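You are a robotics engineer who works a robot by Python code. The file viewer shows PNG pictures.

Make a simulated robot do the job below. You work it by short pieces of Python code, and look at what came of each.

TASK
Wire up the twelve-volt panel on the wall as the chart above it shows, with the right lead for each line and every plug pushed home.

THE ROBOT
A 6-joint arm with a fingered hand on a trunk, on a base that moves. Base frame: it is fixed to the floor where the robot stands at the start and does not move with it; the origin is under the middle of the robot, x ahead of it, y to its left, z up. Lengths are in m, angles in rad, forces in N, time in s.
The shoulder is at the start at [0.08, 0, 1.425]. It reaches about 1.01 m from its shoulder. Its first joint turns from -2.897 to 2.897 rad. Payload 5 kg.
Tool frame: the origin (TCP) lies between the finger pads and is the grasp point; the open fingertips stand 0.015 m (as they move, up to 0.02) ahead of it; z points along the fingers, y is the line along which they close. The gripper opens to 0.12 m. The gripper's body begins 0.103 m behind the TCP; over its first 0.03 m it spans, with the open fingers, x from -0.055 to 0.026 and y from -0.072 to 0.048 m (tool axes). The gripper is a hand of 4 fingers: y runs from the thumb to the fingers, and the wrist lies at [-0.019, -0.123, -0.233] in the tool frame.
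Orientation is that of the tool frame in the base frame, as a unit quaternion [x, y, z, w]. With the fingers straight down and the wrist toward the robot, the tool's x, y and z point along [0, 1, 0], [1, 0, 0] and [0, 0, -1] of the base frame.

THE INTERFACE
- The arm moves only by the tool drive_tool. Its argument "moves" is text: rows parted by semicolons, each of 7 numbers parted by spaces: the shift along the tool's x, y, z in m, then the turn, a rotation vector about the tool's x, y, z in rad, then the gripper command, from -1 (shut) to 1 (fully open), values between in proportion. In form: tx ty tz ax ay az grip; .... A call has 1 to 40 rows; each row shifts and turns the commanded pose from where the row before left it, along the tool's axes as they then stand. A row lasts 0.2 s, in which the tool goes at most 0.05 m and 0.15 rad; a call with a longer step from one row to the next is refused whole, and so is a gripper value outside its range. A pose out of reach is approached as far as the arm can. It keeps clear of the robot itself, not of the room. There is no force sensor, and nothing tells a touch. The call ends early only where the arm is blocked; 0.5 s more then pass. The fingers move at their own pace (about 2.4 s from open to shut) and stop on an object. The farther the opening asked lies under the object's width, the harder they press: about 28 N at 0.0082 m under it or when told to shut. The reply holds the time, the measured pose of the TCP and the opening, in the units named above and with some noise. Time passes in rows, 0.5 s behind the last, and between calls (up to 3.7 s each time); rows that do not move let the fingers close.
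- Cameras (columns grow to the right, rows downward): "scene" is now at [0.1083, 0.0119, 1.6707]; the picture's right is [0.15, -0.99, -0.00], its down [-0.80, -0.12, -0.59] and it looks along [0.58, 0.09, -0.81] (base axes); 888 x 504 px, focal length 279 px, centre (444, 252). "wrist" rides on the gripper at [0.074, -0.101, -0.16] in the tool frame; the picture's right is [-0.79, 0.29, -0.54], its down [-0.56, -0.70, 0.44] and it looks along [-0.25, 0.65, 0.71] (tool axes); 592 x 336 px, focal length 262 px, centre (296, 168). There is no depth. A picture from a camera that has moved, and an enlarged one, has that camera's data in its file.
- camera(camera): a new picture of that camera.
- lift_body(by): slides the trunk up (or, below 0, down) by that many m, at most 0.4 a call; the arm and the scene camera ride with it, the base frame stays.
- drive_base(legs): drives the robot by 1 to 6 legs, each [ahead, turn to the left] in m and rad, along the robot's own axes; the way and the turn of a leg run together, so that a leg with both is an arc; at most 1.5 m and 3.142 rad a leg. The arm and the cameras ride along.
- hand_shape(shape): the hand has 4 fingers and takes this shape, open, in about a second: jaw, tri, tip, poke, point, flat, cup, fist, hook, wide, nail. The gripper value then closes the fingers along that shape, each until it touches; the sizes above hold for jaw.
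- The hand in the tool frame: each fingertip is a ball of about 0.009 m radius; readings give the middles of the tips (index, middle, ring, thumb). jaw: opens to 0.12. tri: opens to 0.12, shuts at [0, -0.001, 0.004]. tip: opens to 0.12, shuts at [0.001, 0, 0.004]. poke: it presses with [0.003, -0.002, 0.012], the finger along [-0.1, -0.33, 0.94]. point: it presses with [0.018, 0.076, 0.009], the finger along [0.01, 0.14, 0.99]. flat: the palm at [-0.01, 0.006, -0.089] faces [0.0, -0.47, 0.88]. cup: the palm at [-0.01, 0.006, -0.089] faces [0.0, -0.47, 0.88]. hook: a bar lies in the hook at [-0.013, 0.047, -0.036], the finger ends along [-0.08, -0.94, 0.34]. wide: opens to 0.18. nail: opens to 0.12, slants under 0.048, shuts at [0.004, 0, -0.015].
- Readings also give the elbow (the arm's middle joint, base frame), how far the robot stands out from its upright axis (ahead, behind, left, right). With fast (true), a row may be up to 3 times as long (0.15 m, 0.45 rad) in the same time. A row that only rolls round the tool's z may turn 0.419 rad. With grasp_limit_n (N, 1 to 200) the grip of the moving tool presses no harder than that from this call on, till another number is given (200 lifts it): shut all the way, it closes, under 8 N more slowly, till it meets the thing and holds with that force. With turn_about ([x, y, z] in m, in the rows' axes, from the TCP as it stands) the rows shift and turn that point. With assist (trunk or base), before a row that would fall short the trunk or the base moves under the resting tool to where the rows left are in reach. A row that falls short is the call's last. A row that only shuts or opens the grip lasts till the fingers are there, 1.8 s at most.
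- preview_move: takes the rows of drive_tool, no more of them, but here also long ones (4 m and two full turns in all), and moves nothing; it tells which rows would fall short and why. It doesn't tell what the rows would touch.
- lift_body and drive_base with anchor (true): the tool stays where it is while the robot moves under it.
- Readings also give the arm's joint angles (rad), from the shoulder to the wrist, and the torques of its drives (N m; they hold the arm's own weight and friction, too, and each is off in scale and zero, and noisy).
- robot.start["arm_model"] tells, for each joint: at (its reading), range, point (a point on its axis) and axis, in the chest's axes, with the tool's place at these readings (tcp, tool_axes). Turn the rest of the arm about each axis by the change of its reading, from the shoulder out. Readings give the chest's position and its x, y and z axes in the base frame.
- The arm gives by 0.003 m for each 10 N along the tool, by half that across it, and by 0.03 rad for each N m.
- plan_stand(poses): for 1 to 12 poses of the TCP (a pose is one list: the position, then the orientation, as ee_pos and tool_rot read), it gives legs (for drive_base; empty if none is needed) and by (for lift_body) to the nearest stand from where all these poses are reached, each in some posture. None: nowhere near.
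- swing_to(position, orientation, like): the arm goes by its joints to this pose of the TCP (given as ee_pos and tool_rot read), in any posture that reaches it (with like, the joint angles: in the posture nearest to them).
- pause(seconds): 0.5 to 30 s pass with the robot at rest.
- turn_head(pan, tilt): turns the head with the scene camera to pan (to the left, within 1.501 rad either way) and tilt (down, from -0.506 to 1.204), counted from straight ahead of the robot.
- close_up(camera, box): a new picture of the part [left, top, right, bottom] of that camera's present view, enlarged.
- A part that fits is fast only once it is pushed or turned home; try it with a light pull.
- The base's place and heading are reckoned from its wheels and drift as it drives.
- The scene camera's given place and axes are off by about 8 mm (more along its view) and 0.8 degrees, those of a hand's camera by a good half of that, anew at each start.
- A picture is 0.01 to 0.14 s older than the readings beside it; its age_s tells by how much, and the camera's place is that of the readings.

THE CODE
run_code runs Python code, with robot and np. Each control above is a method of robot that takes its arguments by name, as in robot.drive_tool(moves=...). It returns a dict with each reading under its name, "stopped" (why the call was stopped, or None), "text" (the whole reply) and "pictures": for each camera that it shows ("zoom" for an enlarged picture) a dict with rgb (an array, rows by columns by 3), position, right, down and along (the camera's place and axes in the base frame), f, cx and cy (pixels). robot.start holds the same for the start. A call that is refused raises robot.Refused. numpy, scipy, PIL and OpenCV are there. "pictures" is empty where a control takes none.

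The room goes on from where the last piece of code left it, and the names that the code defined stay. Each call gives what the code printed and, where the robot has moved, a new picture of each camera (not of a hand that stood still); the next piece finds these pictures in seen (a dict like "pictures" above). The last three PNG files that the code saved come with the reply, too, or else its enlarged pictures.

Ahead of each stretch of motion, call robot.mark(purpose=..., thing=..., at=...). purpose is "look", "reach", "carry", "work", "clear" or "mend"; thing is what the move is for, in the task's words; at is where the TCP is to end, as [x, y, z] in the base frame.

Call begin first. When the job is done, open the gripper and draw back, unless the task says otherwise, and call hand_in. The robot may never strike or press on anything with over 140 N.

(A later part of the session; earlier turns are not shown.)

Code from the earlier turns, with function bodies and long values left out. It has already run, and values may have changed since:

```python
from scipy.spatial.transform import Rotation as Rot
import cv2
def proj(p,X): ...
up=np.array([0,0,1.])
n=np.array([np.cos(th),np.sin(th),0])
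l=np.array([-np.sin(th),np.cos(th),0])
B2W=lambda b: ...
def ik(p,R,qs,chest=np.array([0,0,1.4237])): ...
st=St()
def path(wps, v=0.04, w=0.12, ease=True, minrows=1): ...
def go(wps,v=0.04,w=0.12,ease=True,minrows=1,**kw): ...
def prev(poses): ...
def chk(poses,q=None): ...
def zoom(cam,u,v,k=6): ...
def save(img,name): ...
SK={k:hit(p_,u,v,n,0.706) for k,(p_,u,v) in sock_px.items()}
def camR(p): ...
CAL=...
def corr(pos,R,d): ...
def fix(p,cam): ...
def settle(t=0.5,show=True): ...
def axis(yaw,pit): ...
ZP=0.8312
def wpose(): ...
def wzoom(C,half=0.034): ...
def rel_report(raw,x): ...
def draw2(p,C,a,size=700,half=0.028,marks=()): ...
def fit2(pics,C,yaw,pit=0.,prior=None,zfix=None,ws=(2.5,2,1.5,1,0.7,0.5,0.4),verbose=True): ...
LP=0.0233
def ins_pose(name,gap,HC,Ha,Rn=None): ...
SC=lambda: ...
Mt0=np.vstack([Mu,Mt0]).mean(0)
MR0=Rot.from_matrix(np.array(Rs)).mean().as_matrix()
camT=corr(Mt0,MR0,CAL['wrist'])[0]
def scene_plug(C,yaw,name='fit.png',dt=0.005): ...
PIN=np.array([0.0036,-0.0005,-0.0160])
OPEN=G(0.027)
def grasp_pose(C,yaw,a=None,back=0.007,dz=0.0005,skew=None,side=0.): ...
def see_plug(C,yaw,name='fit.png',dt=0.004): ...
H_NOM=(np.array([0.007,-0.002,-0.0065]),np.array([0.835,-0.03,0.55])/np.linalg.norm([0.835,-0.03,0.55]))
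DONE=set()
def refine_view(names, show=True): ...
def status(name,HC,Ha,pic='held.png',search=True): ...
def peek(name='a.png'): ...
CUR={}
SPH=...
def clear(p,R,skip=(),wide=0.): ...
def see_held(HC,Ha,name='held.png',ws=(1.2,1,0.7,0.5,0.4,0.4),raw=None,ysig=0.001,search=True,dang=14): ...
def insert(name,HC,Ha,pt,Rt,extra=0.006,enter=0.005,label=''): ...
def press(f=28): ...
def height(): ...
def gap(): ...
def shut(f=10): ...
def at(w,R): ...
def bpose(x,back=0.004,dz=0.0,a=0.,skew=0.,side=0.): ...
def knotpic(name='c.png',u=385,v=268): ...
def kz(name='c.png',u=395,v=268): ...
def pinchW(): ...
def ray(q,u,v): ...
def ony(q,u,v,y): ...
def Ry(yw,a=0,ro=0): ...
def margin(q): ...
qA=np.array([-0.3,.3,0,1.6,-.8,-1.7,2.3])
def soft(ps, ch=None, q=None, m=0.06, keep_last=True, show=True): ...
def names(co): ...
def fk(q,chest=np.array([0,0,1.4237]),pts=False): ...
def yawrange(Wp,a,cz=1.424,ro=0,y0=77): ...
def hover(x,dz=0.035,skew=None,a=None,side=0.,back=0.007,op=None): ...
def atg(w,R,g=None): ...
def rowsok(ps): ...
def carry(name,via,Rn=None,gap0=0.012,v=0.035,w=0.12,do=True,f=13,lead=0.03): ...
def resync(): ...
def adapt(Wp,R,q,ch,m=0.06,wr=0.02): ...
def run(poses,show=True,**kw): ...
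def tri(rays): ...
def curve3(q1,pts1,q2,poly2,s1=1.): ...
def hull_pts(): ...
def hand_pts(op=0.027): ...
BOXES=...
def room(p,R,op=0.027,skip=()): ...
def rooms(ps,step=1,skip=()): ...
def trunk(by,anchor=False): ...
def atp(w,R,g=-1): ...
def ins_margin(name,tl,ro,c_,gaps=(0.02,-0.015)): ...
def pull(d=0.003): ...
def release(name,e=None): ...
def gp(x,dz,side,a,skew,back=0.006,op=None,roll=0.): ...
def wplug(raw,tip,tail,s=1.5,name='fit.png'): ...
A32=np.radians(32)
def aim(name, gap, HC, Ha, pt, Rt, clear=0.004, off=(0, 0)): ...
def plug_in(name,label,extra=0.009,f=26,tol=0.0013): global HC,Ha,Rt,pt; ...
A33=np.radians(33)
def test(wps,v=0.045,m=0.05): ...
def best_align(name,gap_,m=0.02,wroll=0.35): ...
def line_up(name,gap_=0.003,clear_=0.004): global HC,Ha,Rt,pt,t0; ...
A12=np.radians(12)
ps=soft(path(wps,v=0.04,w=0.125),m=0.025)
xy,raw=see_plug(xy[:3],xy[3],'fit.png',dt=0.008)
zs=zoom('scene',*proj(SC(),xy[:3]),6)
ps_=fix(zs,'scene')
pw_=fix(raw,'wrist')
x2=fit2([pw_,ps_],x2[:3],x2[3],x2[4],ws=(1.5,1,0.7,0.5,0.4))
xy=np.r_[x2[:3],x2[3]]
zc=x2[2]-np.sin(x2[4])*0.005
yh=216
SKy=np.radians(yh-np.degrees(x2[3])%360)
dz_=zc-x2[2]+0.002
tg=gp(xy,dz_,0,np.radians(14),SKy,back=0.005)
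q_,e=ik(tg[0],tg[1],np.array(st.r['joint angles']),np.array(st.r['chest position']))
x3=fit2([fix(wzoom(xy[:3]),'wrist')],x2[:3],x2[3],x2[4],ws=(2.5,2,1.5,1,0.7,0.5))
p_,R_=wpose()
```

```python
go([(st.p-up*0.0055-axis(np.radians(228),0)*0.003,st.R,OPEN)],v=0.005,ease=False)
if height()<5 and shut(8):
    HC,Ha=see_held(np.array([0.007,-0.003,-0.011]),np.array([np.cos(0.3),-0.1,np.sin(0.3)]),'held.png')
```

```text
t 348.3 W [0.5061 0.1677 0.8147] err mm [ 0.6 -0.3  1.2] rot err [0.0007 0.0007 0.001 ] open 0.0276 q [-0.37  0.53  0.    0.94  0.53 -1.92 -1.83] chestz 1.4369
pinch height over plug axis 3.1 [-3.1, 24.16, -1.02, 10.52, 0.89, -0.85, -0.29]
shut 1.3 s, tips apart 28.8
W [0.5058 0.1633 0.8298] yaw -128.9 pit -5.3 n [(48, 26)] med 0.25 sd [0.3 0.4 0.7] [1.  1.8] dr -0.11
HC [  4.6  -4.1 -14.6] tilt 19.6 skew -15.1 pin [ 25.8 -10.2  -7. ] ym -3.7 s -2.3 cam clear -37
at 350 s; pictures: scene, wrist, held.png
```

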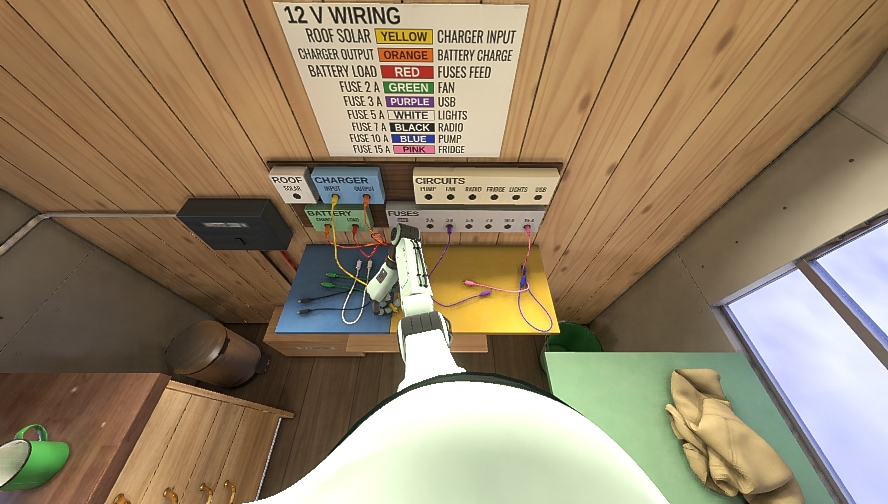

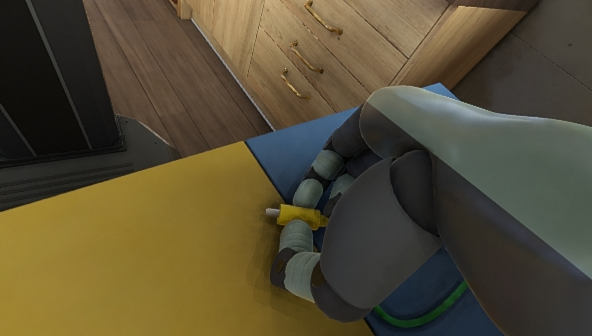

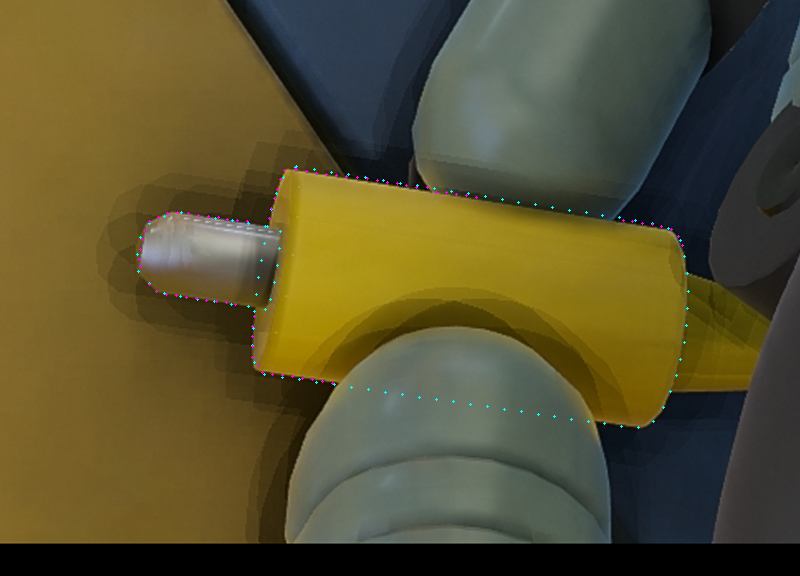

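```python
PV=np.array([0.0036,-0.0038,-0.0138])
wps=[atp([0.495,0.172,ZP],Ry(203,19)),atp([0.484,0.184,ZP-0.0005],Ry(188,27)),atp([0.478,0.19,ZP-0.001],Ry(178,35))]
ps=path(wps,v=0.012,w=0.08);Q=chk(ps);print(Q[:,-1].max(),Q[-1].round(2));rooms(ps)
robot.mark(purpose='carry',thing='second yellow plug to SOLAR',at=ins_pose('SOLAR',0.01,*H_NOM)[0].round(3).tolist())
run(ps,grasp_limit_n=5);print(st.r['fingertips']);height()
HC,Ha=see_held(np.array([0.005,-0.004,-0.013]),np.array([np.cos(0.5),-0.2,np.sin(0.5)]),'held.png',dang=20)
```

```text
1.029560995828768e-09 [-0.29  0.46  0.    0.93  0.76 -1.8  -1.16  0.  ]
clearances (mm,row) {'FEED': (16, 0)}
t 352.2 W [0.4741 0.1948 0.8166] err mm [0.9 0.9 2.9] rot err [ 0.0062 -0.0009  0.0028] open 0.0074 q [-0.3   0.47  0.    0.93  0.77 -1.8  -1.16] chestz 1.4369
[[0.0049, 0.0111, -0.0151], [-0.0111, -0.0026, -0.0681], [-0.0332, -0.0062, -0.0757], [0.0028, -0.0171, -0.0167]]
pinch height over plug axis 2.9 [-2.62, 20.1, -0.91, 9.28, 1.0, -0.81, -0.28]
W [0.4767 0.191  0.8303] yaw -171.7 pit 5.1 n [(47, 26)] med 0.16 sd [0.2 0.4 0.7] [0.8 1.1] dr -0.05
HC [  4.5  -4.5 -14.6] tilt 29.6 skew -10.1 pin [24.4 -8.5 -3.3] ym -3.4 s -2.1 cam clear -2
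at 352 s; pictures: scene, wrist, held.png
```

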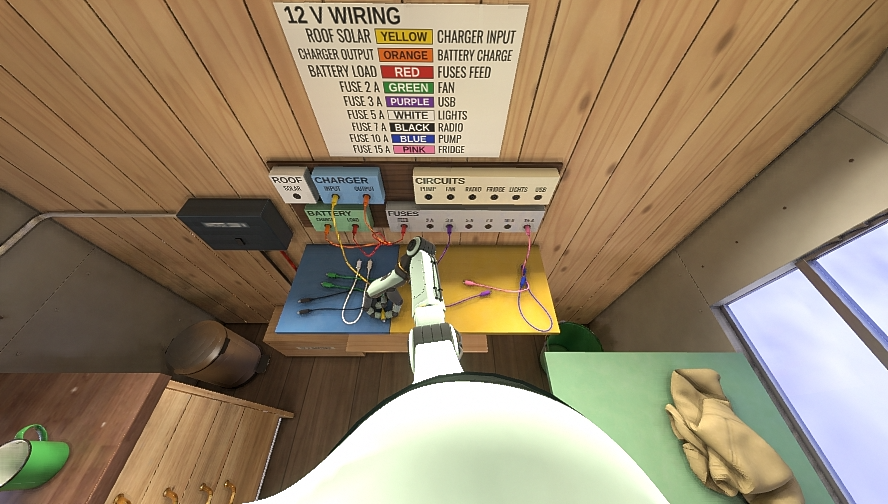

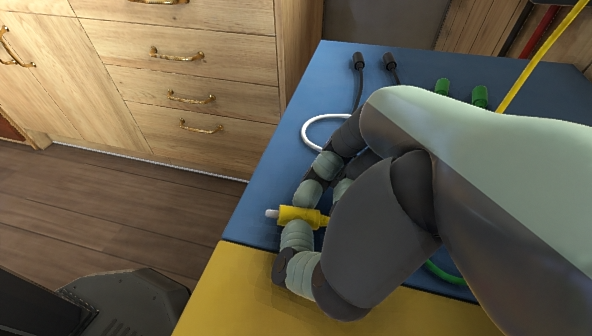

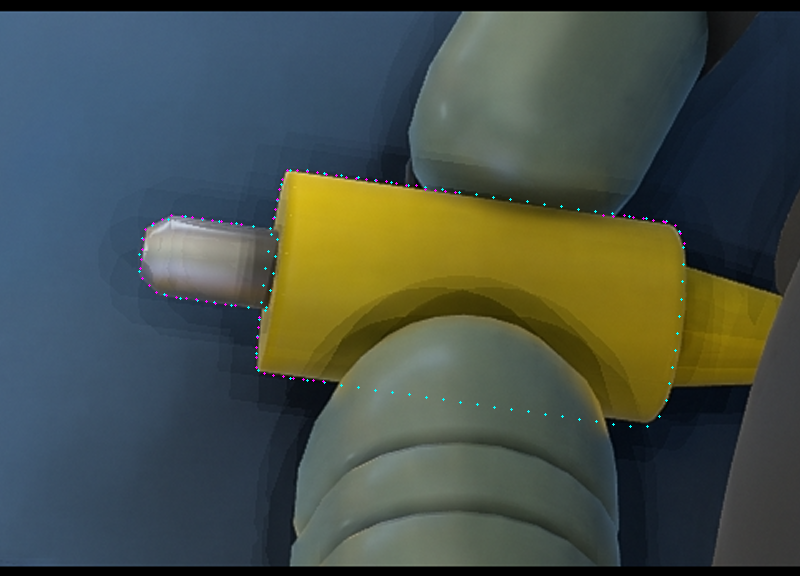

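```python
c_=np.array(st.r['chest position'])
for tl in (22,28):
    o=[]
    for ro in (12,18,24,30):
        a_=np.array([np.cos(np.radians(tl)),Ha[1],np.sin(np.radians(tl))]);a_/=np.linalg.norm(a_)
        p_,R_=ins_pose('SOLAR',-0.016,HC,a_,Ry(0,tl,ro));q_,e=ik(p_,R_,qA,c_);o.append((ro,round(e*1000),q_[[3,5]].round(2).tolist()))
    print(tl,o,room(p_+n*-0.007,R_,0.008))
ps=carry('SOLAR',[atg([0.476,0.197,0.86],Ry(170,35)),atg([0.485,0.27,0.95],Ry(118,35)),atg([0.52,0.385,1.04],Ry(62,38,8)),atg([0.60,0.43,1.105],Ry(12,36,18))],Rn=Ry(0,30,24),do=False,v=0.035,lead=0.02,gap0=0.014);rooms(ps);print(prev(ps))
```

```text
22 [(12, 18, [0.21, -1.7]), (18, 5, [0.21, -1.66]), (24, 0, [0.53, -1.77]), (30, 0, [0.74, -1.81])] {'charger': 1, 'wall': 24}
28 [(12, 12, [0.21, -1.68]), (18, 0, [0.32, -1.69]), (24, 0, [0.64, -1.78]), (30, 0, [0.81, -1.8])] {'charger': 2}
lean [0, 0, 0, 0, 0, 0, 0, 0, 0, 0, 0, 0, 0, 0, 0, 0, 0, 0, 0, 0, 0, 0, 0, 0, 0, 0, 0, 0, 0, 0, 0, 0, 0] max dq [0.07 0.08 0.   0.15 0.13 0.07 0.18] end q [-0.93  1.03  0.    0.87 -0.47 -1.89  2.61]
clearances (mm,row) {}
every row is in reach
fingertips at the last pose, as now bent (base frame): [[0.615, 0.511, 1.111], [0.578, 0.509, 1.154], [0.555, 0.514, 1.153], [0.613, 0.537, 1.123]]
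at 352 s; pictures: scene, wrist
```

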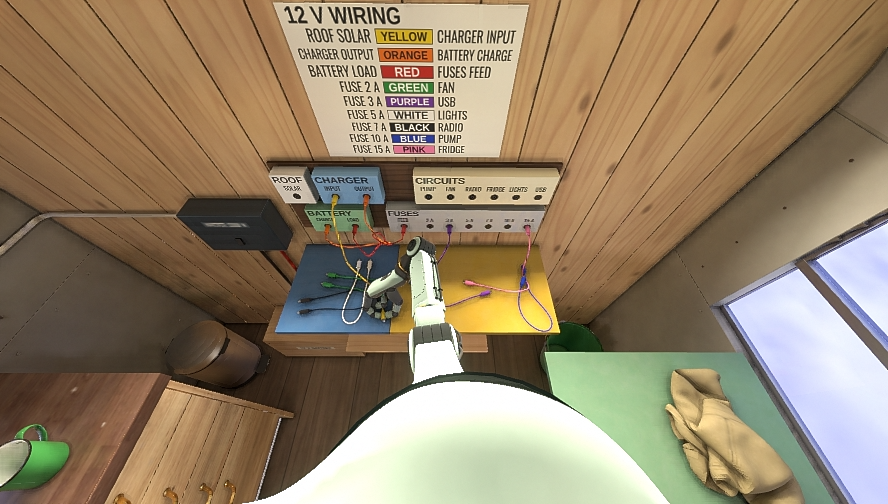

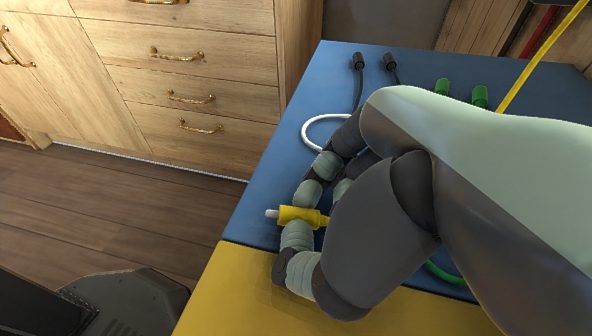

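```python
run(ps,grasp_limit_n=15);settle(0.5,False);print(st.r['fingertips'])
HC,Ha,pt,Rt=status('SOLAR',HC,Ha)
zs=zoom('scene',340,255,4);save(zs['rgb'],'b.png')
```

```text
t 359.2 W [0.6888 0.428  1.1034] err mm [-0.4  0.3  3.3] rot err [ 0.0017  0.0029 -0.0037] open 0.0057 q [-0.93  1.03  0.    0.87 -0.47 -1.89  2.62] chestz 1.4369
[[0.0055, 0.0098, -0.0154], [-0.0103, -0.0034, -0.068], [-0.0338, -0.0045, -0.0767], [0.0021, -0.0157, -0.0161]]
sockets [('SOLAR', np.float64(0.7))] shift [-1.3  0.7 -0.5] vs cmd [-0.2 -0.   2. ]
W [0.6883 0.4253 1.1166] yaw -3.0 pit -0.4 n [(42, 26)] med 0.24 sd [0.1 0.1 0.8] [0.3 1.5] dr -0.07
HC [  4.1  -3.9 -13. ] tilt 28.8 skew -7.2 pin [24.3 -6.8 -1.9] ym -3.3 s -2.2 cam clear 1
PIN vs SOLAR fwd/left/up mm [-13.9  -1.2   0. ] yaw -3.0 pitch -0.5
at 360 s; pictures: scene, wrist, held.png, b.png
```

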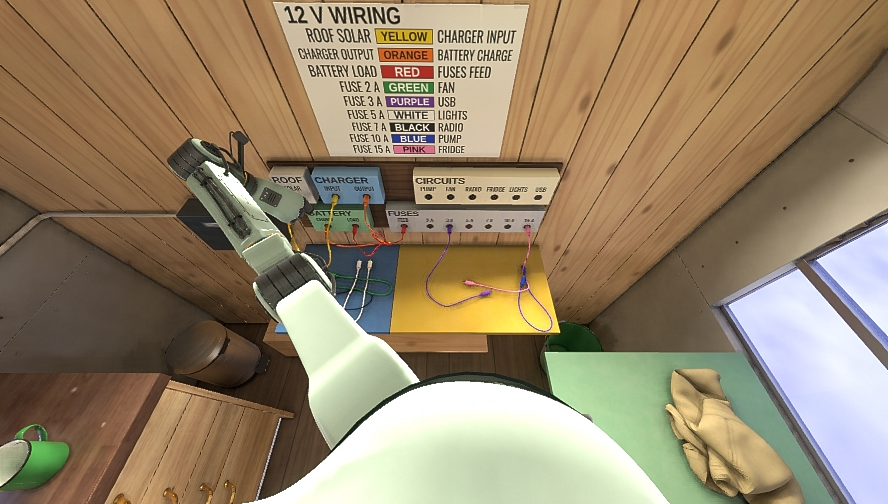

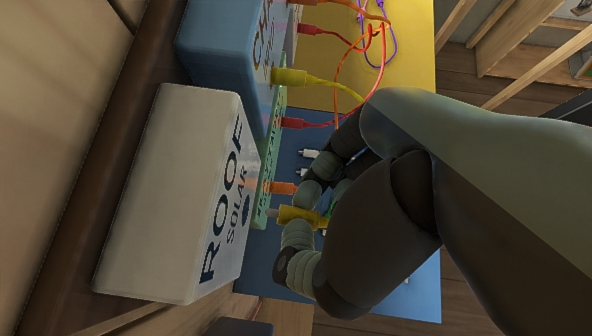

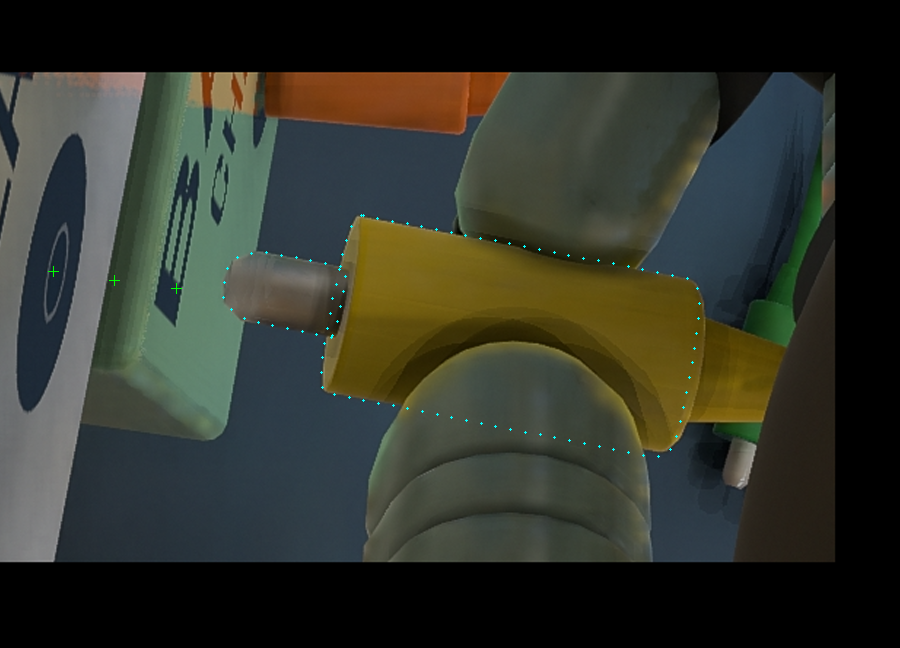

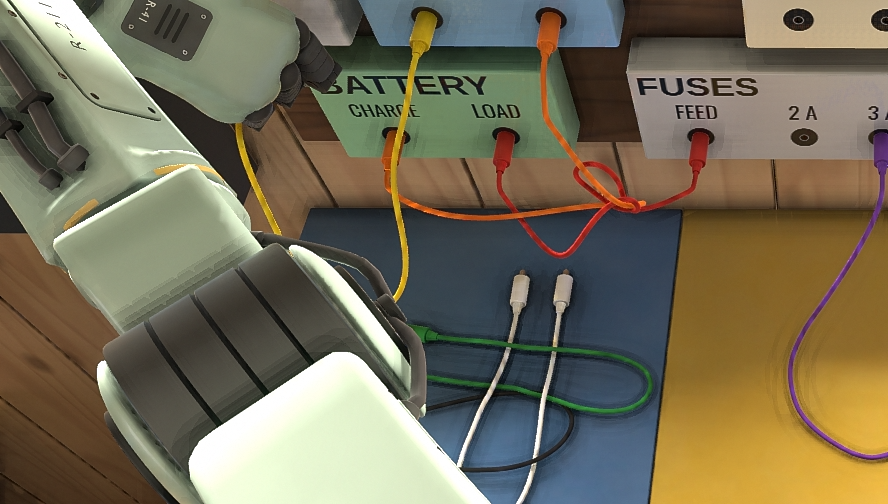

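```python
HC,Ha,pt,Rt=status('SOLAR',HC,Ha,search=False)
ok=plug_in('SOLAR','yellow',extra=0.008)
```

```text
sockets [('SOLAR', np.float64(0.7))] shift [-1.3  0.7 -0.5] vs cmd [-0.2 -0.   2. ]
W [0.6883 0.4253 1.1167] yaw -3.1 pit -0.6 n [(44, 26)] med 0.21 sd [0.1 0.1 0.8] [0.3 1.5] dr -0.07
HC [  4.1  -3.9 -13.1] tilt 29.0 skew -7.0 pin [24.3 -6.8 -1.9] ym -3.3 s -2.2 cam clear 2
PIN vs SOLAR fwd/left/up mm [-13.9  -1.2   0.1] yaw -3.1 pitch -0.7
left over misalignment 0.0 deg
sockets [('SOLAR', np.float64(1.8))] shift [ 1.   1.2 -0.6] vs cmd [ 0.6 -0.2  0.8]
W [0.6973 0.4245 1.1146] yaw 1.6 pit 9.5 n [(44, 27)] med 0.20 sd [0.1 0.1 0.8] [0.4 2. ] dr -0.11
HC [  3.8  -3.6 -12.7] tilt 20.9 skew -12.0 pin [25.1 -8.4 -4.6] ym -3.3 s -2.0 cam clear -29
PIN vs SOLAR fwd/left/up mm [-2.7  0.4  2.1] yaw 1.6 pitch 9.5
NOT lined up 0.002117300060591771 9.639903816467019
at 361 s; pictures: scene, wrist, held.png
```

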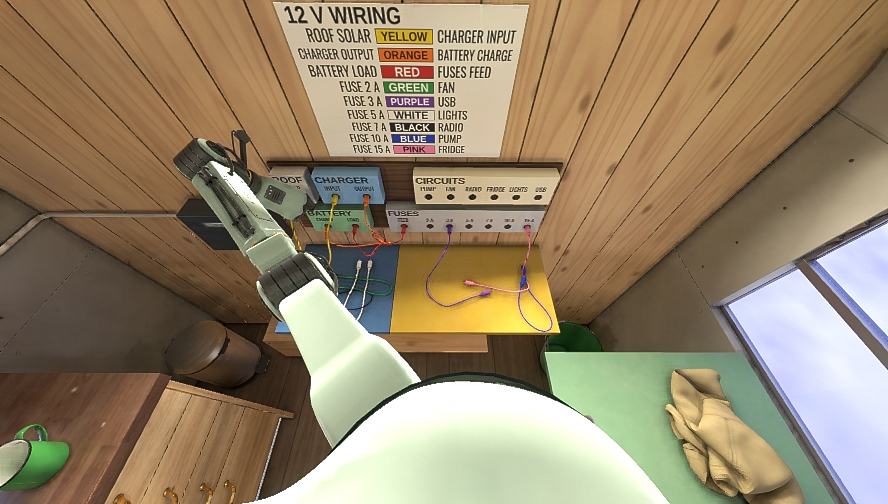

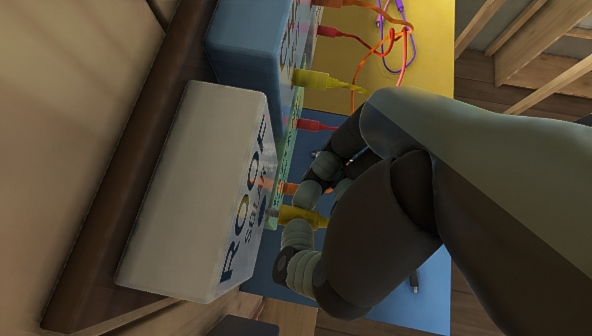

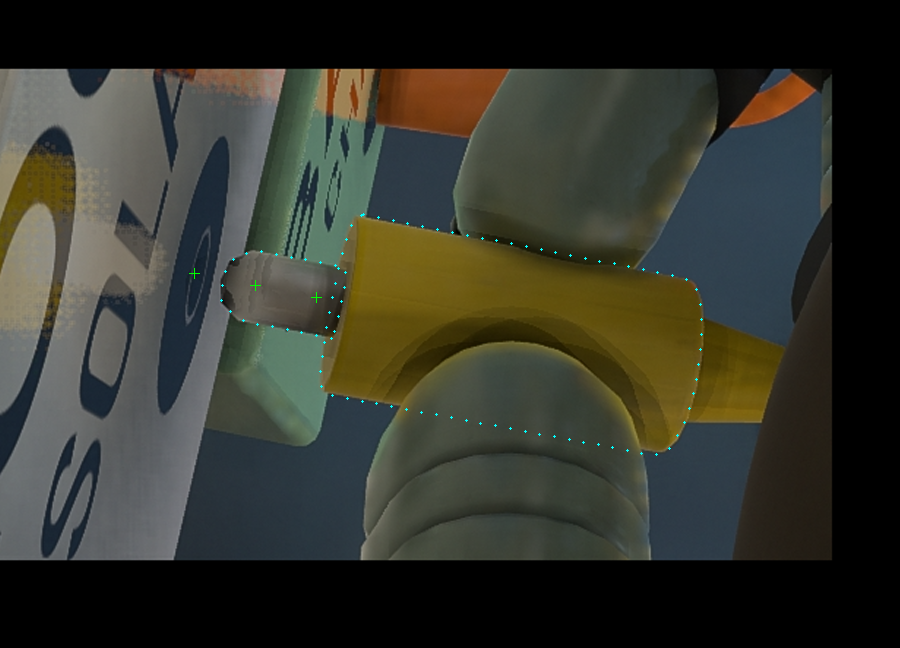

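```python
_rv=refine_view
def refine_view(names,show=True):
    pt_,Rt_,obs=_rv(names,show)
    full=fix(robot.camera(camera='wrist')['pictures']['wrist'],'wrist');P0,R0=full['position'],camR(full);Rr=R0@corr(Mt0,MR0,CAL['wrist'])[1].T;pr=P0-Rr@camT
    graze=min([0.7241-B2W(P0)[0]])<0.012
    if (not obs or graze) and getattr(st,'lastcorr',None) is not None and np.linalg.norm(st.lastcorr[2]-pr)<0.04:
        print('using the last socket fix');return pr+st.lastcorr[0],st.lastcorr[1]@Rr,obs
    if obs: st.lastcorr=(pt_-pr,Rt_@Rr.T,pr)
    return pt_,Rt_,obs
def plug_in(name,label,extra=0.009,f=26,tol=0.0013,clear_=0.004):
    global HC,Ha,pt,Rt
    e_=line_up(name,clear_=clear_)
    if (e_>tol or st.mis>6.5) and st.mis<12: e_=line_up(name,clear_=clear_)
    if e_>0.0018 or st.mis>7.5: print('NOT lined up',e_,st.mis);return False
    k0=wpose()
    F=insert(name,HC,Ha,pt,Rt,extra=extra,label=label)
    k1=wpose();H2,a2=see_held(HC,Ha,None,search=False)
    dR=k1[1]@k0[1].T;p2=pt+k1[0]-k0[0];R2=dR@Rt;e=B2W(p2+R2@(H2+a2*LP)-SK[name])*1000;ang=np.degrees(np.arccos(R2@a2@n));print('pin now',e.round(1),'angle %.1f'%ang)
    if e[0]<1.5 or ang>8.5 or F[0]>7: print('NOT entered');return False
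    press(f);return True
HC,Ha,pt,Rt=status('SOLAR',HC,Ha,search=False)
ok=plug_in('SOLAR','yellow',extra=0.008,clear_=0.011,tol=0.0018)
```

```text
sockets [('SOLAR', np.float64(1.8))] shift [ 1.   1.2 -0.5] vs cmd [ 0.6 -0.2  0.8]
W [0.6973 0.4245 1.1146] yaw 1.7 pit 10.2 n [(44, 27)] med 0.22 sd [0.1 0.1 0.8] [0.4 2. ] dr -0.11
HC [  3.8  -3.6 -12.7] tilt 20.2 skew -12.3 pin [25.1 -8.5 -4.9] ym -3.3 s -1.9 cam clear -31
PIN vs SOLAR fwd/left/up mm [-2.8  0.4  2.3] yaw 1.7 pitch 10.2
left over misalignment 4.4 deg
sockets [] shift [0. 0. 0.] vs cmd [ 0.4 -1.5 -0.2]
using the last socket fix
W [0.6979 0.4246 1.1139] yaw 0.6 pit 4.7 n [(44, 27)] med 0.21 sd [0.1 0.1 0.9] [0.4 2.1] dr -0.17
HC [  4.1  -4.  -13.5] tilt 19.8 skew -12.8 pin [25.5 -9.1 -5.8] ym -3.3 s -2.1 cam clear -33
PIN vs SOLAR fwd/left/up mm [-2.   0.1 -0.6] yaw 0.6 pitch 4.7
entered [3.4 0.7 0.3] [-0.7  0.9 -0.3]
W [0.7026 0.426  1.1152] yaw 0.1 pit 4.0 n [(44, 26)] med 0.20 sd [0.1 0.1 0.8] [0.4 2.1] dr -0.17
HC [  3.8  -3.8 -13.6] tilt 20.3 skew -12.1 pin [25.1 -8.7 -5.7] ym -3.7 s -1.6 cam clear -31
pin now [2.8 1.3 0.4] angle 4.0
pressed [10.8  1.1  2. ] [-4.9  0.4 -0.1] [0.0055, 0.0098, -0.0154] [0.0026, -0.0147, -0.0164]
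at 365 s; pictures: scene, wrist, held.png, b.png, a.png
```

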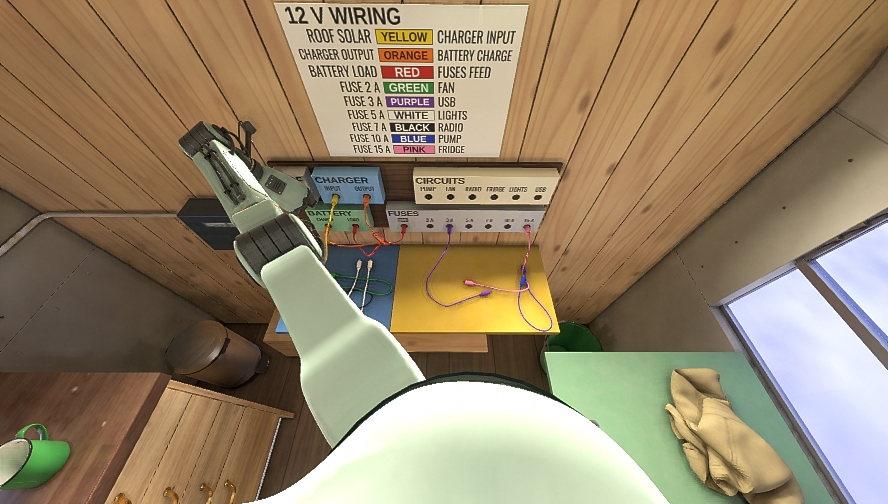

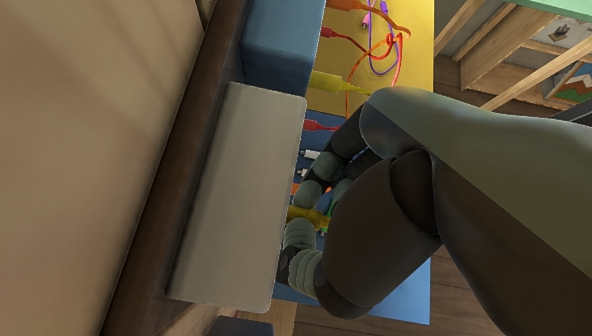

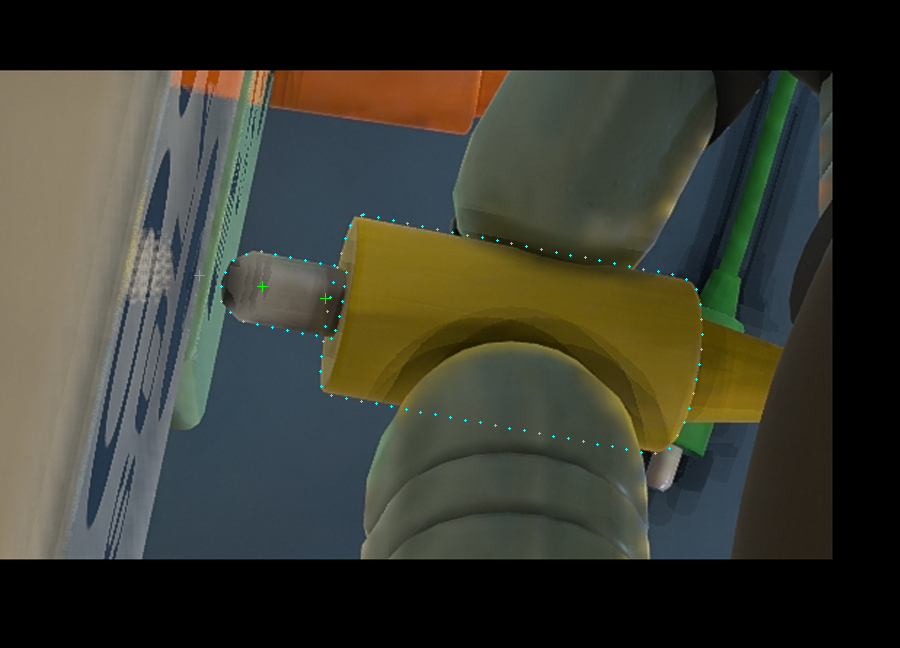

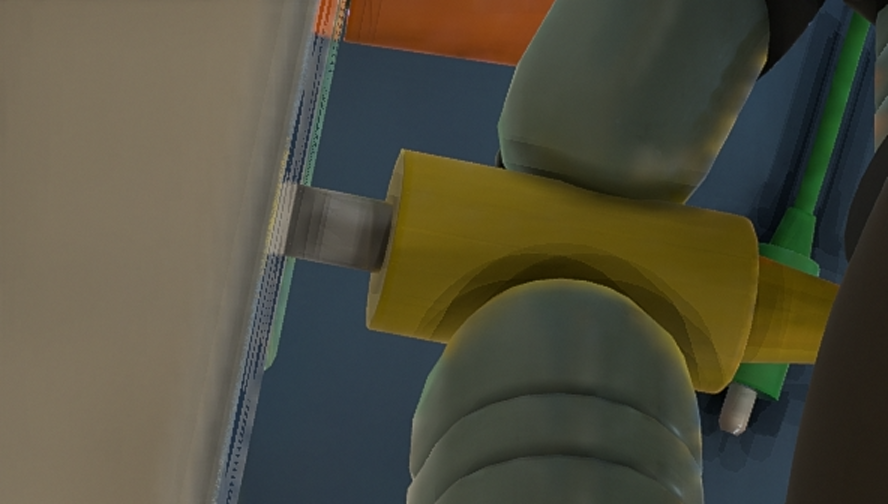

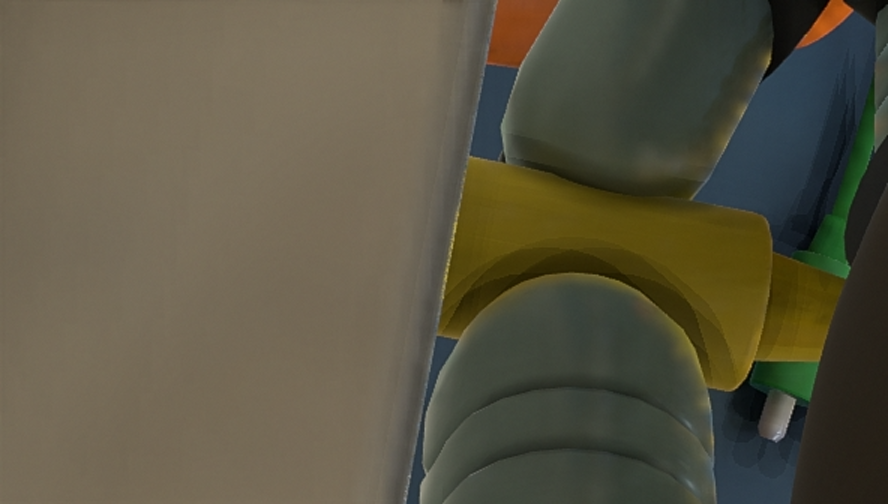

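```python
st.home=st.p+n*0.002;press(26);pull(0.0035);release('SOLAR')
w0=pinchW();R_=Rot.from_rotvec(l*-0.1).as_matrix()@st.R
go([atg(w0+[-0.010,0,0.001],R_)],v=0.008,w=0.06,ease=False)
p_,R_=wpose();raw=zoom('wrist',*proj(fix(robot.camera(camera='wrist')['pictures']['wrist'],'wrist'),SK['SOLAR']-n*0.008),6);save(cv2.resize(raw['rgb'],None,fx=1.5,fy=1.5,interpolation=cv2.INTER_CUBIC),'a.png')
```

```text
pressed [14.2  2.4  2.2] [-6.4  0.4  0.1] [0.0055, 0.0098, -0.0154] [0.0005, -0.0148, -0.0169]
pull [-0.9 -0.7 -0.4] [1.  2.2 0.1]
t 368.9 W [0.703  0.4287 1.104 ] err mm [0.9 0.8 0.6] rot err [ 0.0016 -0.0006  0.    ] open 0.0279 q [-0.92  1.05  0.    0.84 -0.47 -1.85  2.58] chestz 1.4386
at 369 s; pictures: scene, wrist, b.png, a.png
```

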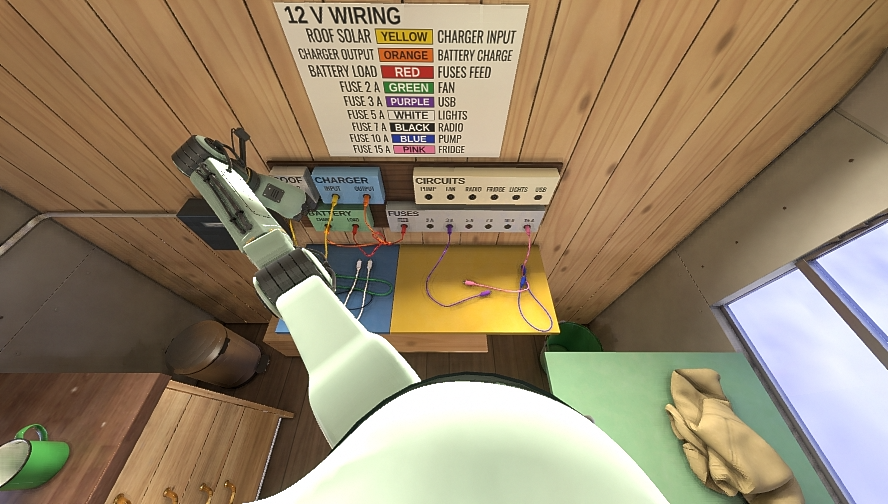

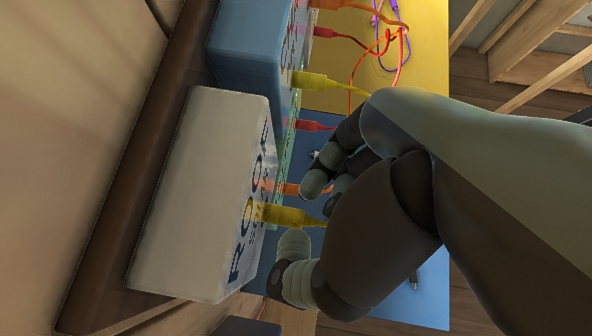

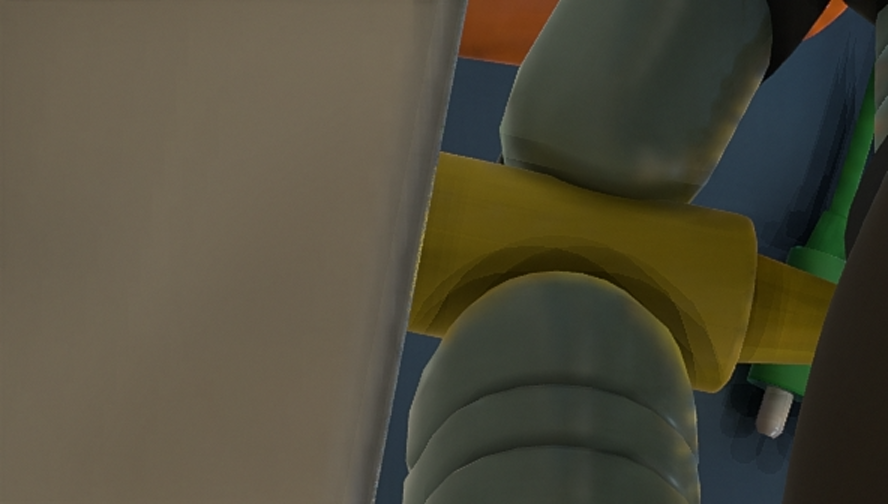

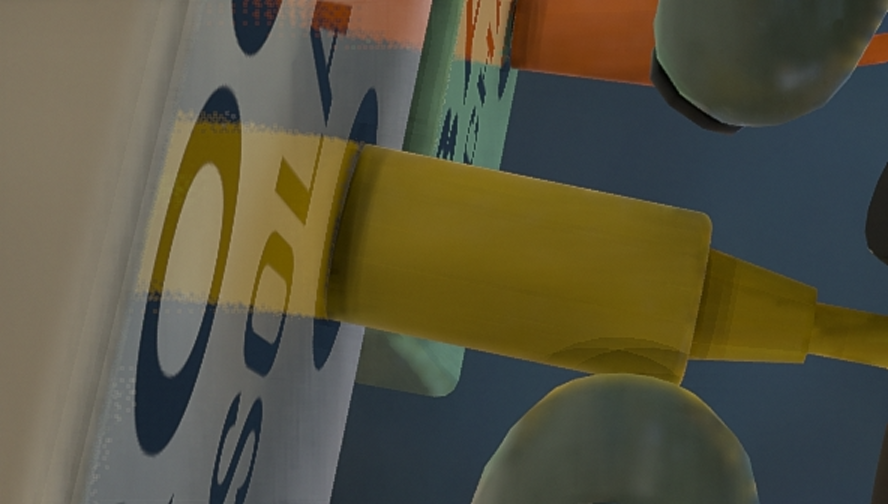

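```python
DONE.add('SOLAR');CUR.pop('yellow2',None)
xp=scene_plug(CUR['pink2'][:3],CUR['pink2'][3],None);CUR['pink2']=xp
CUR['purple2']=scene_plug(CUR['purple2'][:3],CUR['purple2'][3],None)
w0=pinchW();SKp=np.radians(5);h=hover(xp,0.028,a=A32,back=0.0065,skew=SKp)
print(clear(*gp(xp,0.002,0,A33,SKp)[:2],skip=('pink2',)))
wps=[atg(w0+[-0.014,-0.004,0.028],st.R),atg([0.61,0.37,1.165],Ry(8,42,12)),atg([0.55,0.16,1.10],Ry(50,45)),atg([0.535,-0.04,0.98],Ry(78,34)),atg([0.585,-0.10,0.89],Ry(82,32)),h]
ps=soft(path(wps,v=0.042,w=0.125),m=0.03);rooms(ps)
robot.mark(purpose='reach',thing='second pink plug for FRIDGE',at=gp(xp,0,0,A33,SKp)[0].round(3).tolist())
run(ps)
xp,raw=see_plug(xp[:3],xp[3],'fit.png',dt=0.006);rel_report(raw,xp);height()
```

```text
W [ 0.6007 -0.0912  0.8281] yaw 76.8 pit -0.0 n [(56, 16)] med 0.16 sd [0.2 0.3 0. ] [1.  0.1] dr 0.09
W [ 0.5608 -0.1448  0.8281] yaw -71.6 pit -0.0 n [(58, 15)] med 0.16 sd [0.2 0.3 0. ] [0.9 0.1] dr 0.06
[]
lean [0, 0, 2, 3, 0, 0, 0, 0, 0, 0, 0, 0, 0, 0, 0, 0, 0, 0, 0, 0, 0, 0, 0] max dq [0.17 0.13 0.   0.24 0.19 0.12 0.22] end q [ 0.34  0.12  0.    1.53  0.7  -1.19 -0.26]
clearances (mm,row) {'charger': (19, 0), 'SOLAR': (12, 0)}
t 374.0 W [ 0.6018 -0.0935  0.8407] err mm [ 1.3 -1.2  0.1] rot err [ 0.0021  0.0018 -0.0004] open 0.0279 q [ 0.34  0.13  0.    1.52  0.71 -1.2  -0.26] chestz 1.4386
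W [ 0.5993 -0.093   0.8281] yaw 76.7 pit -0.0 n [(60, 24)] med 0.13 sd [0.1 0.1 0. ] [0.4 0.1] dr -0.07
tip 0 fwd/left/up mm [ -2.8 -25.1  28. ]
tip 3 fwd/left/up mm [-9.3 21.1 28. ]
pinch height over plug axis 28.3 [-2.68, 16.39, -0.92, 12.43, 1.21, 0.74, -0.32]
at 374 s; pictures: scene, wrist, fit.png
```

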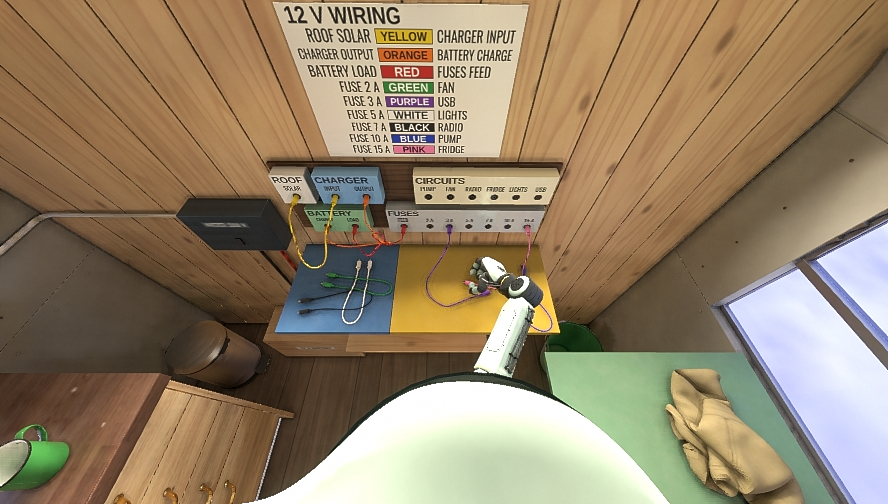

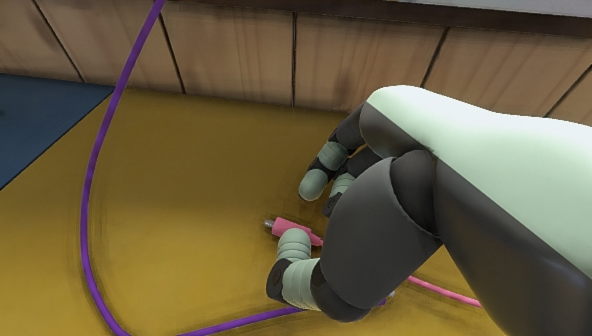

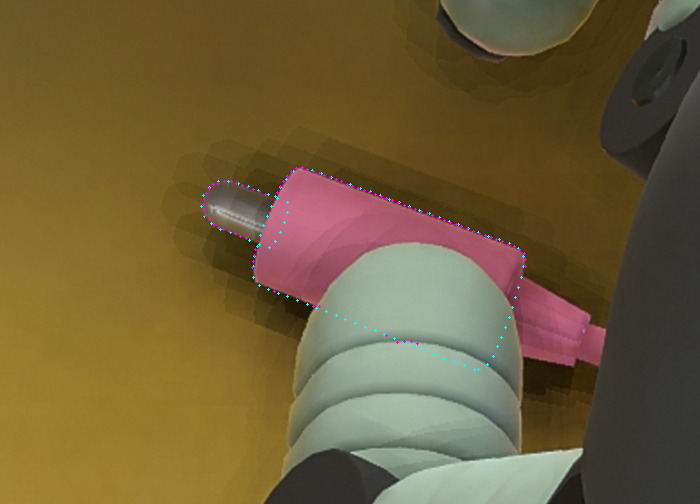

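```python
names=['gp','hover','land','height','shut','lift','gap','carry','status','plug_in','press','pull','release','see_held','go','run','soft','rooms','room','clear','atg','atp','Ry','path','peek','settle','resync','zoom','from_clicks','scene_plug','see_plug','wplug','fit2','curve3','rel_report']
print(DONE, xp, SKp)
r=robot.camera(camera='scene'); 
from PIL import Image
Image.fromarray(r['pictures']['scene']['rgb']).resize((1776,1008),Image.LANCZOS).save('s.png')
r=robot.camera(camera='wrist'); Image.fromarray(r['pictures']['wrist']['rgb']).resize((1184,672),Image.LANCZOS).save('w.png')
```

```text
gp (x, dz, side, a, skew, back=0.006, op=None, roll=0.0)
hover (x, dz=0.035, skew=None, a=None, side=0.0, back=0.007, op=None)
land (x, side=0.0, skew=None, back=0.007, dzs=0.009, a=None, side0=0.0, op=None)
height ()
shut (f=10)
lift (h=0.022, dv=array([0., 0., 0.]))
gap ()
carry (name, via, Rn=None, gap0=0.012, v=0.035, w=0.12, do=True, f=13, lead=0.03)
status (name, HC, Ha, pic='held.png', search=True)
press (f=28)
pull (d=0.003)
release (name, e=None)
see_held (HC, Ha, name='held.png', ws=(1.2, 1, 0.7, 0.5, 0.4, 0.4), raw=None, ysig=0.001, search=True, dang=14)
go (wps, v=0.04, w=0.12, ease=True, minrows=1, **kw)
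run (poses, show=True, **kw)
soft (ps, ch=None, q=None, m=0.06, keep_last=True, show=True)
rooms (ps, step=1, skip=())
room (p, R, op=0.027, skip=())
clear (p, R, skip=(), wide=0.0)
atg (w, R, g=None)
atp (w, R, g=-1)
Ry (yw, a=0, ro=0)
path (wps, v=0.04, w=0.12, ease=True, minrows=1)
peek (name='a.png')
settle (t=0.5, show=True)
resync ()
zoom (cam, u, v, k=6)
from_clicks (zs, tip, tail, name='fit.png')
scene_plug (C, yaw, name='fit.png', dt=0.005)
see_plug (C, yaw, name='fit.png', dt=0.004)
wplug (raw, tip, tail, s=1.5, name='fit.png')
fit2 (pics, C, yaw, pit=0.0, prior=None, zfix=None, ws=(2.5, 2, 1.5, 1, 0.7, 0.5, 0.4), verbose=True)
curve3 (q1, pts1, q2, poly2, s1=1.0)
rel_report (raw, x)
{'LOAD', 'FEED', 'INPUT', 'CHARGE', '3A', '15A', 'OUTPUT', 'SOLAR'} [ 0.6065 -0.0013  0.8281  1.3386 -0.     -0.0001] 0.08726646259971647
at 374 s; pictures: s.png, w.png
```

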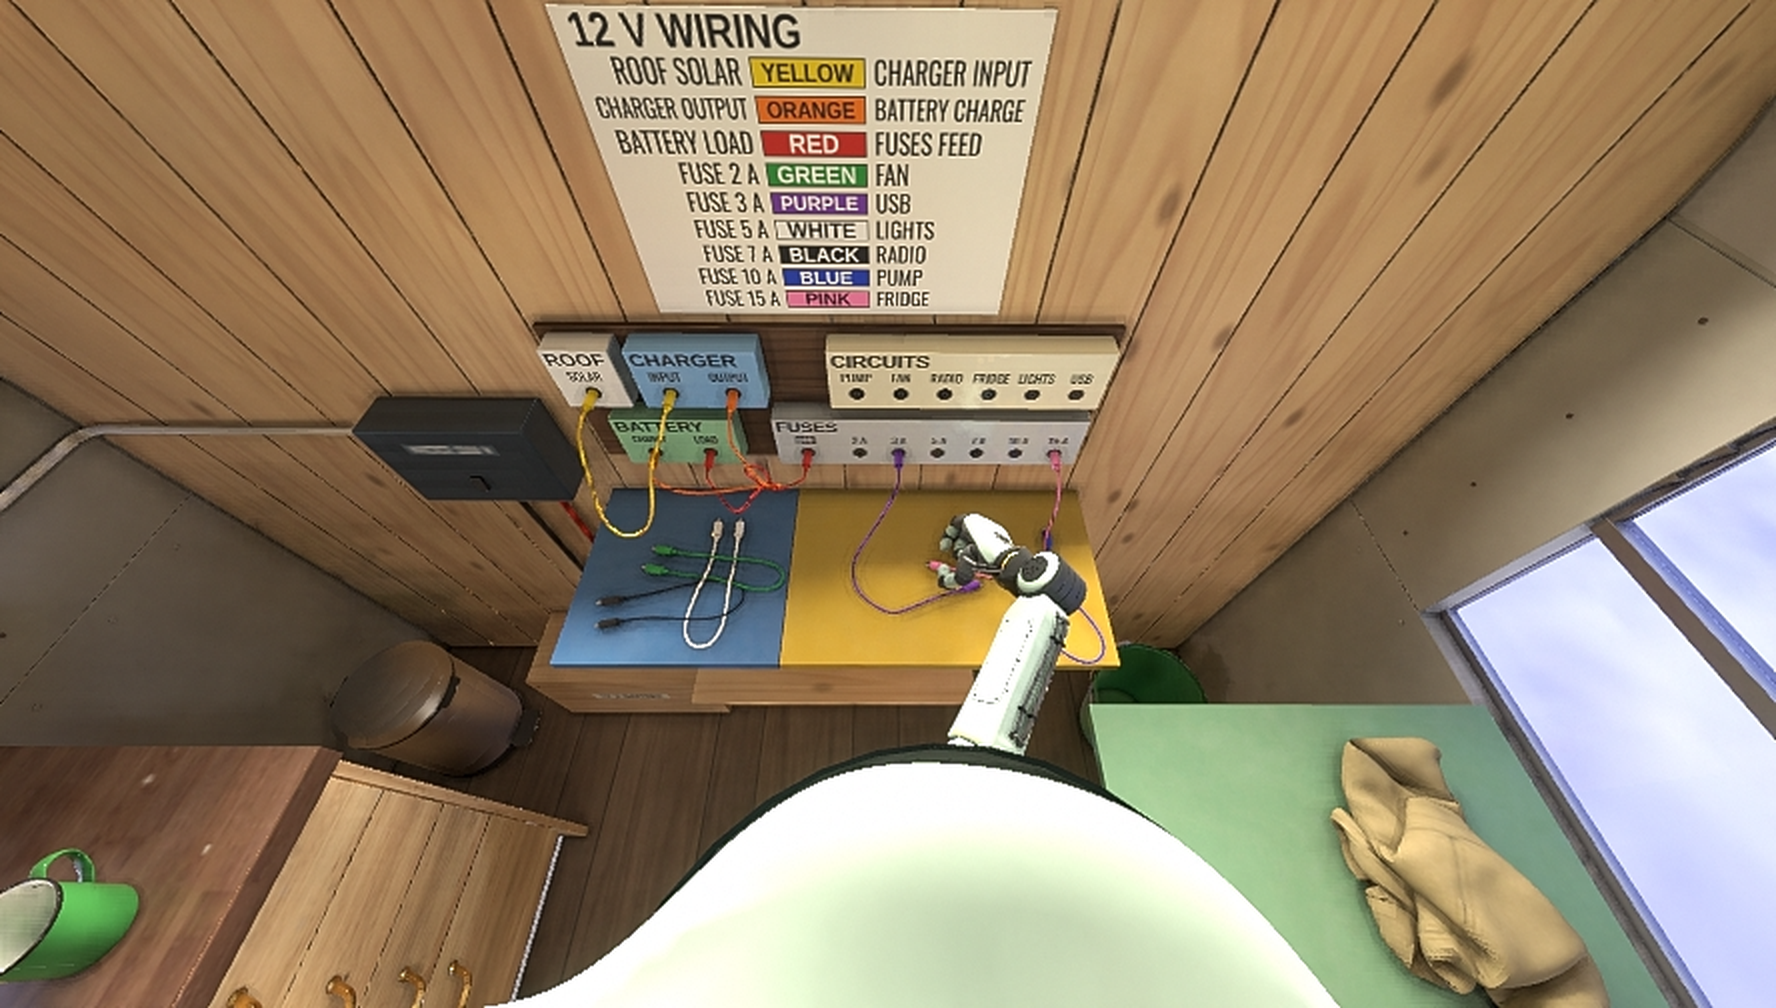

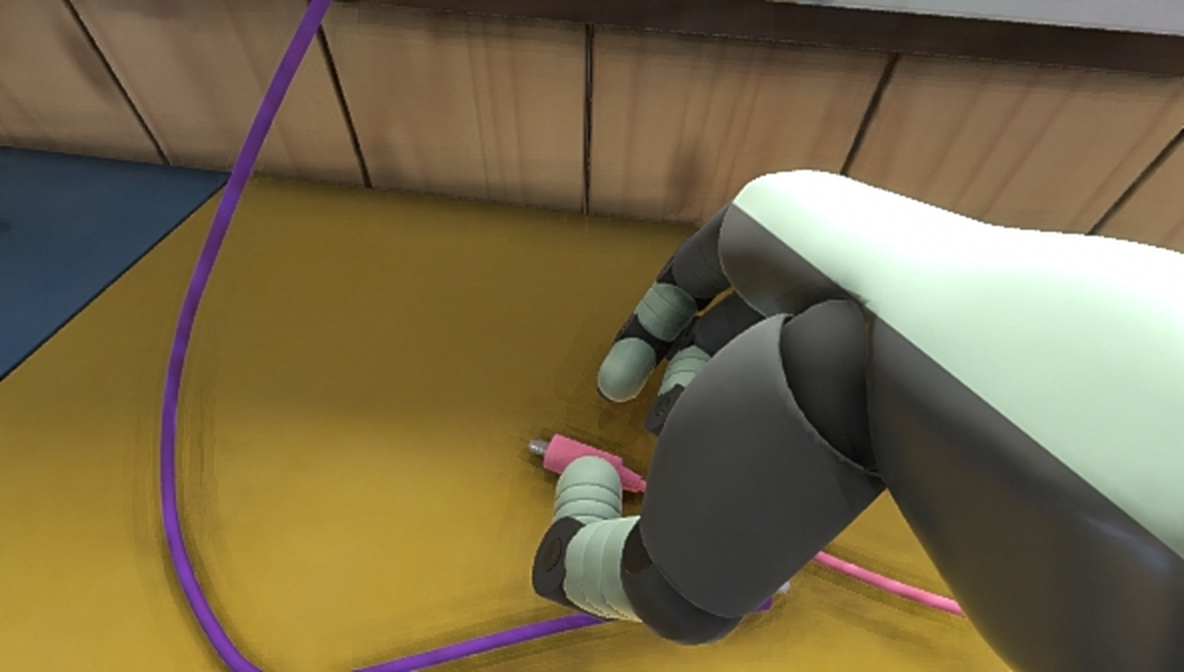

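```python
print(BOXES,SPH,PIN,camT)
print({k:(B2W(v[:3]).round(3),round(np.degrees(v[3]))) for k,v in CUR.items()})
```

```text
{'fuses': ([0.724, -0.325, 0.959], [0.78, 0.176, 1.061]), 'battery': ([0.724, 0.238, 0.959], [0.78, 0.43, 1.061]), 'circuits': ([0.724, -0.322, 1.088], [0.78, 0.09, 1.19]), 'charger': ([0.724, 0.178, 1.088], [0.78, 0.475, 1.19]), 'board': ([0.762, -0.35, 0.94], [0.78, 0.5, 1.215]), 'wall': ([0.775, -1, 0], [0.9, 1, 2]), 'inverter': ([0.69, 0.555, 0.89], [0.78, 0.82, 1.056])} {'idx': ([0.004, 0.0225, -0.0155], 8.7), 'idxm': ([0.004, 0.031, -0.021], 9), 'idxD': ([0.004, 0.04, -0.027], 9.5), 'thb': ([0.0025, -0.0235, -0.016], 10.7), 'thbm': ([0.003, -0.038, -0.022], 12), 'thbI': ([0.003, -0.054, -0.03], 13.5), 'midD': ([-0.012, 0.001, -0.041], 9.5), 'midm': ([-0.012, 0.017, -0.039], 9.5), 'midP': ([-0.013, 0.033, -0.036], 9.5), 'rngD': ([-0.034, -0.003, -0.049], 9.5), 'rngm': ([-0.035, 0.012, -0.045], 9.5), 'rngP': ([-0.035, 0.027, -0.041], 9.5)} [ 0.0036 -0.0005 -0.016 ] [ 0.0708 -0.0987 -0.159 ]
{'purple2': (array([ 0.561, -0.145,  0.828]), -72), 'white1': (array([0.676, 0.307, 0.828]), 2), 'white2': (array([0.676, 0.267, 0.828]), 1), 'green1': (array([0.632, 0.393, 0.828]), 79), 'green2': (array([0.592, 0.401, 0.828]), 79), 'black1': (array([0.533, 0.459, 0.828]), 100), 'black2': (array([0.493, 0.451, 0.828]), 101), 'pink2': (array([ 0.601, -0.091,  0.828]), 77), 'blue1': (array([ 0.684, -0.255,  0.828]), 4), 'blue2': (array([ 0.688, -0.295,  0.828]), 2)}
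at 374 s; pictures: none, as the robot has not moved
```

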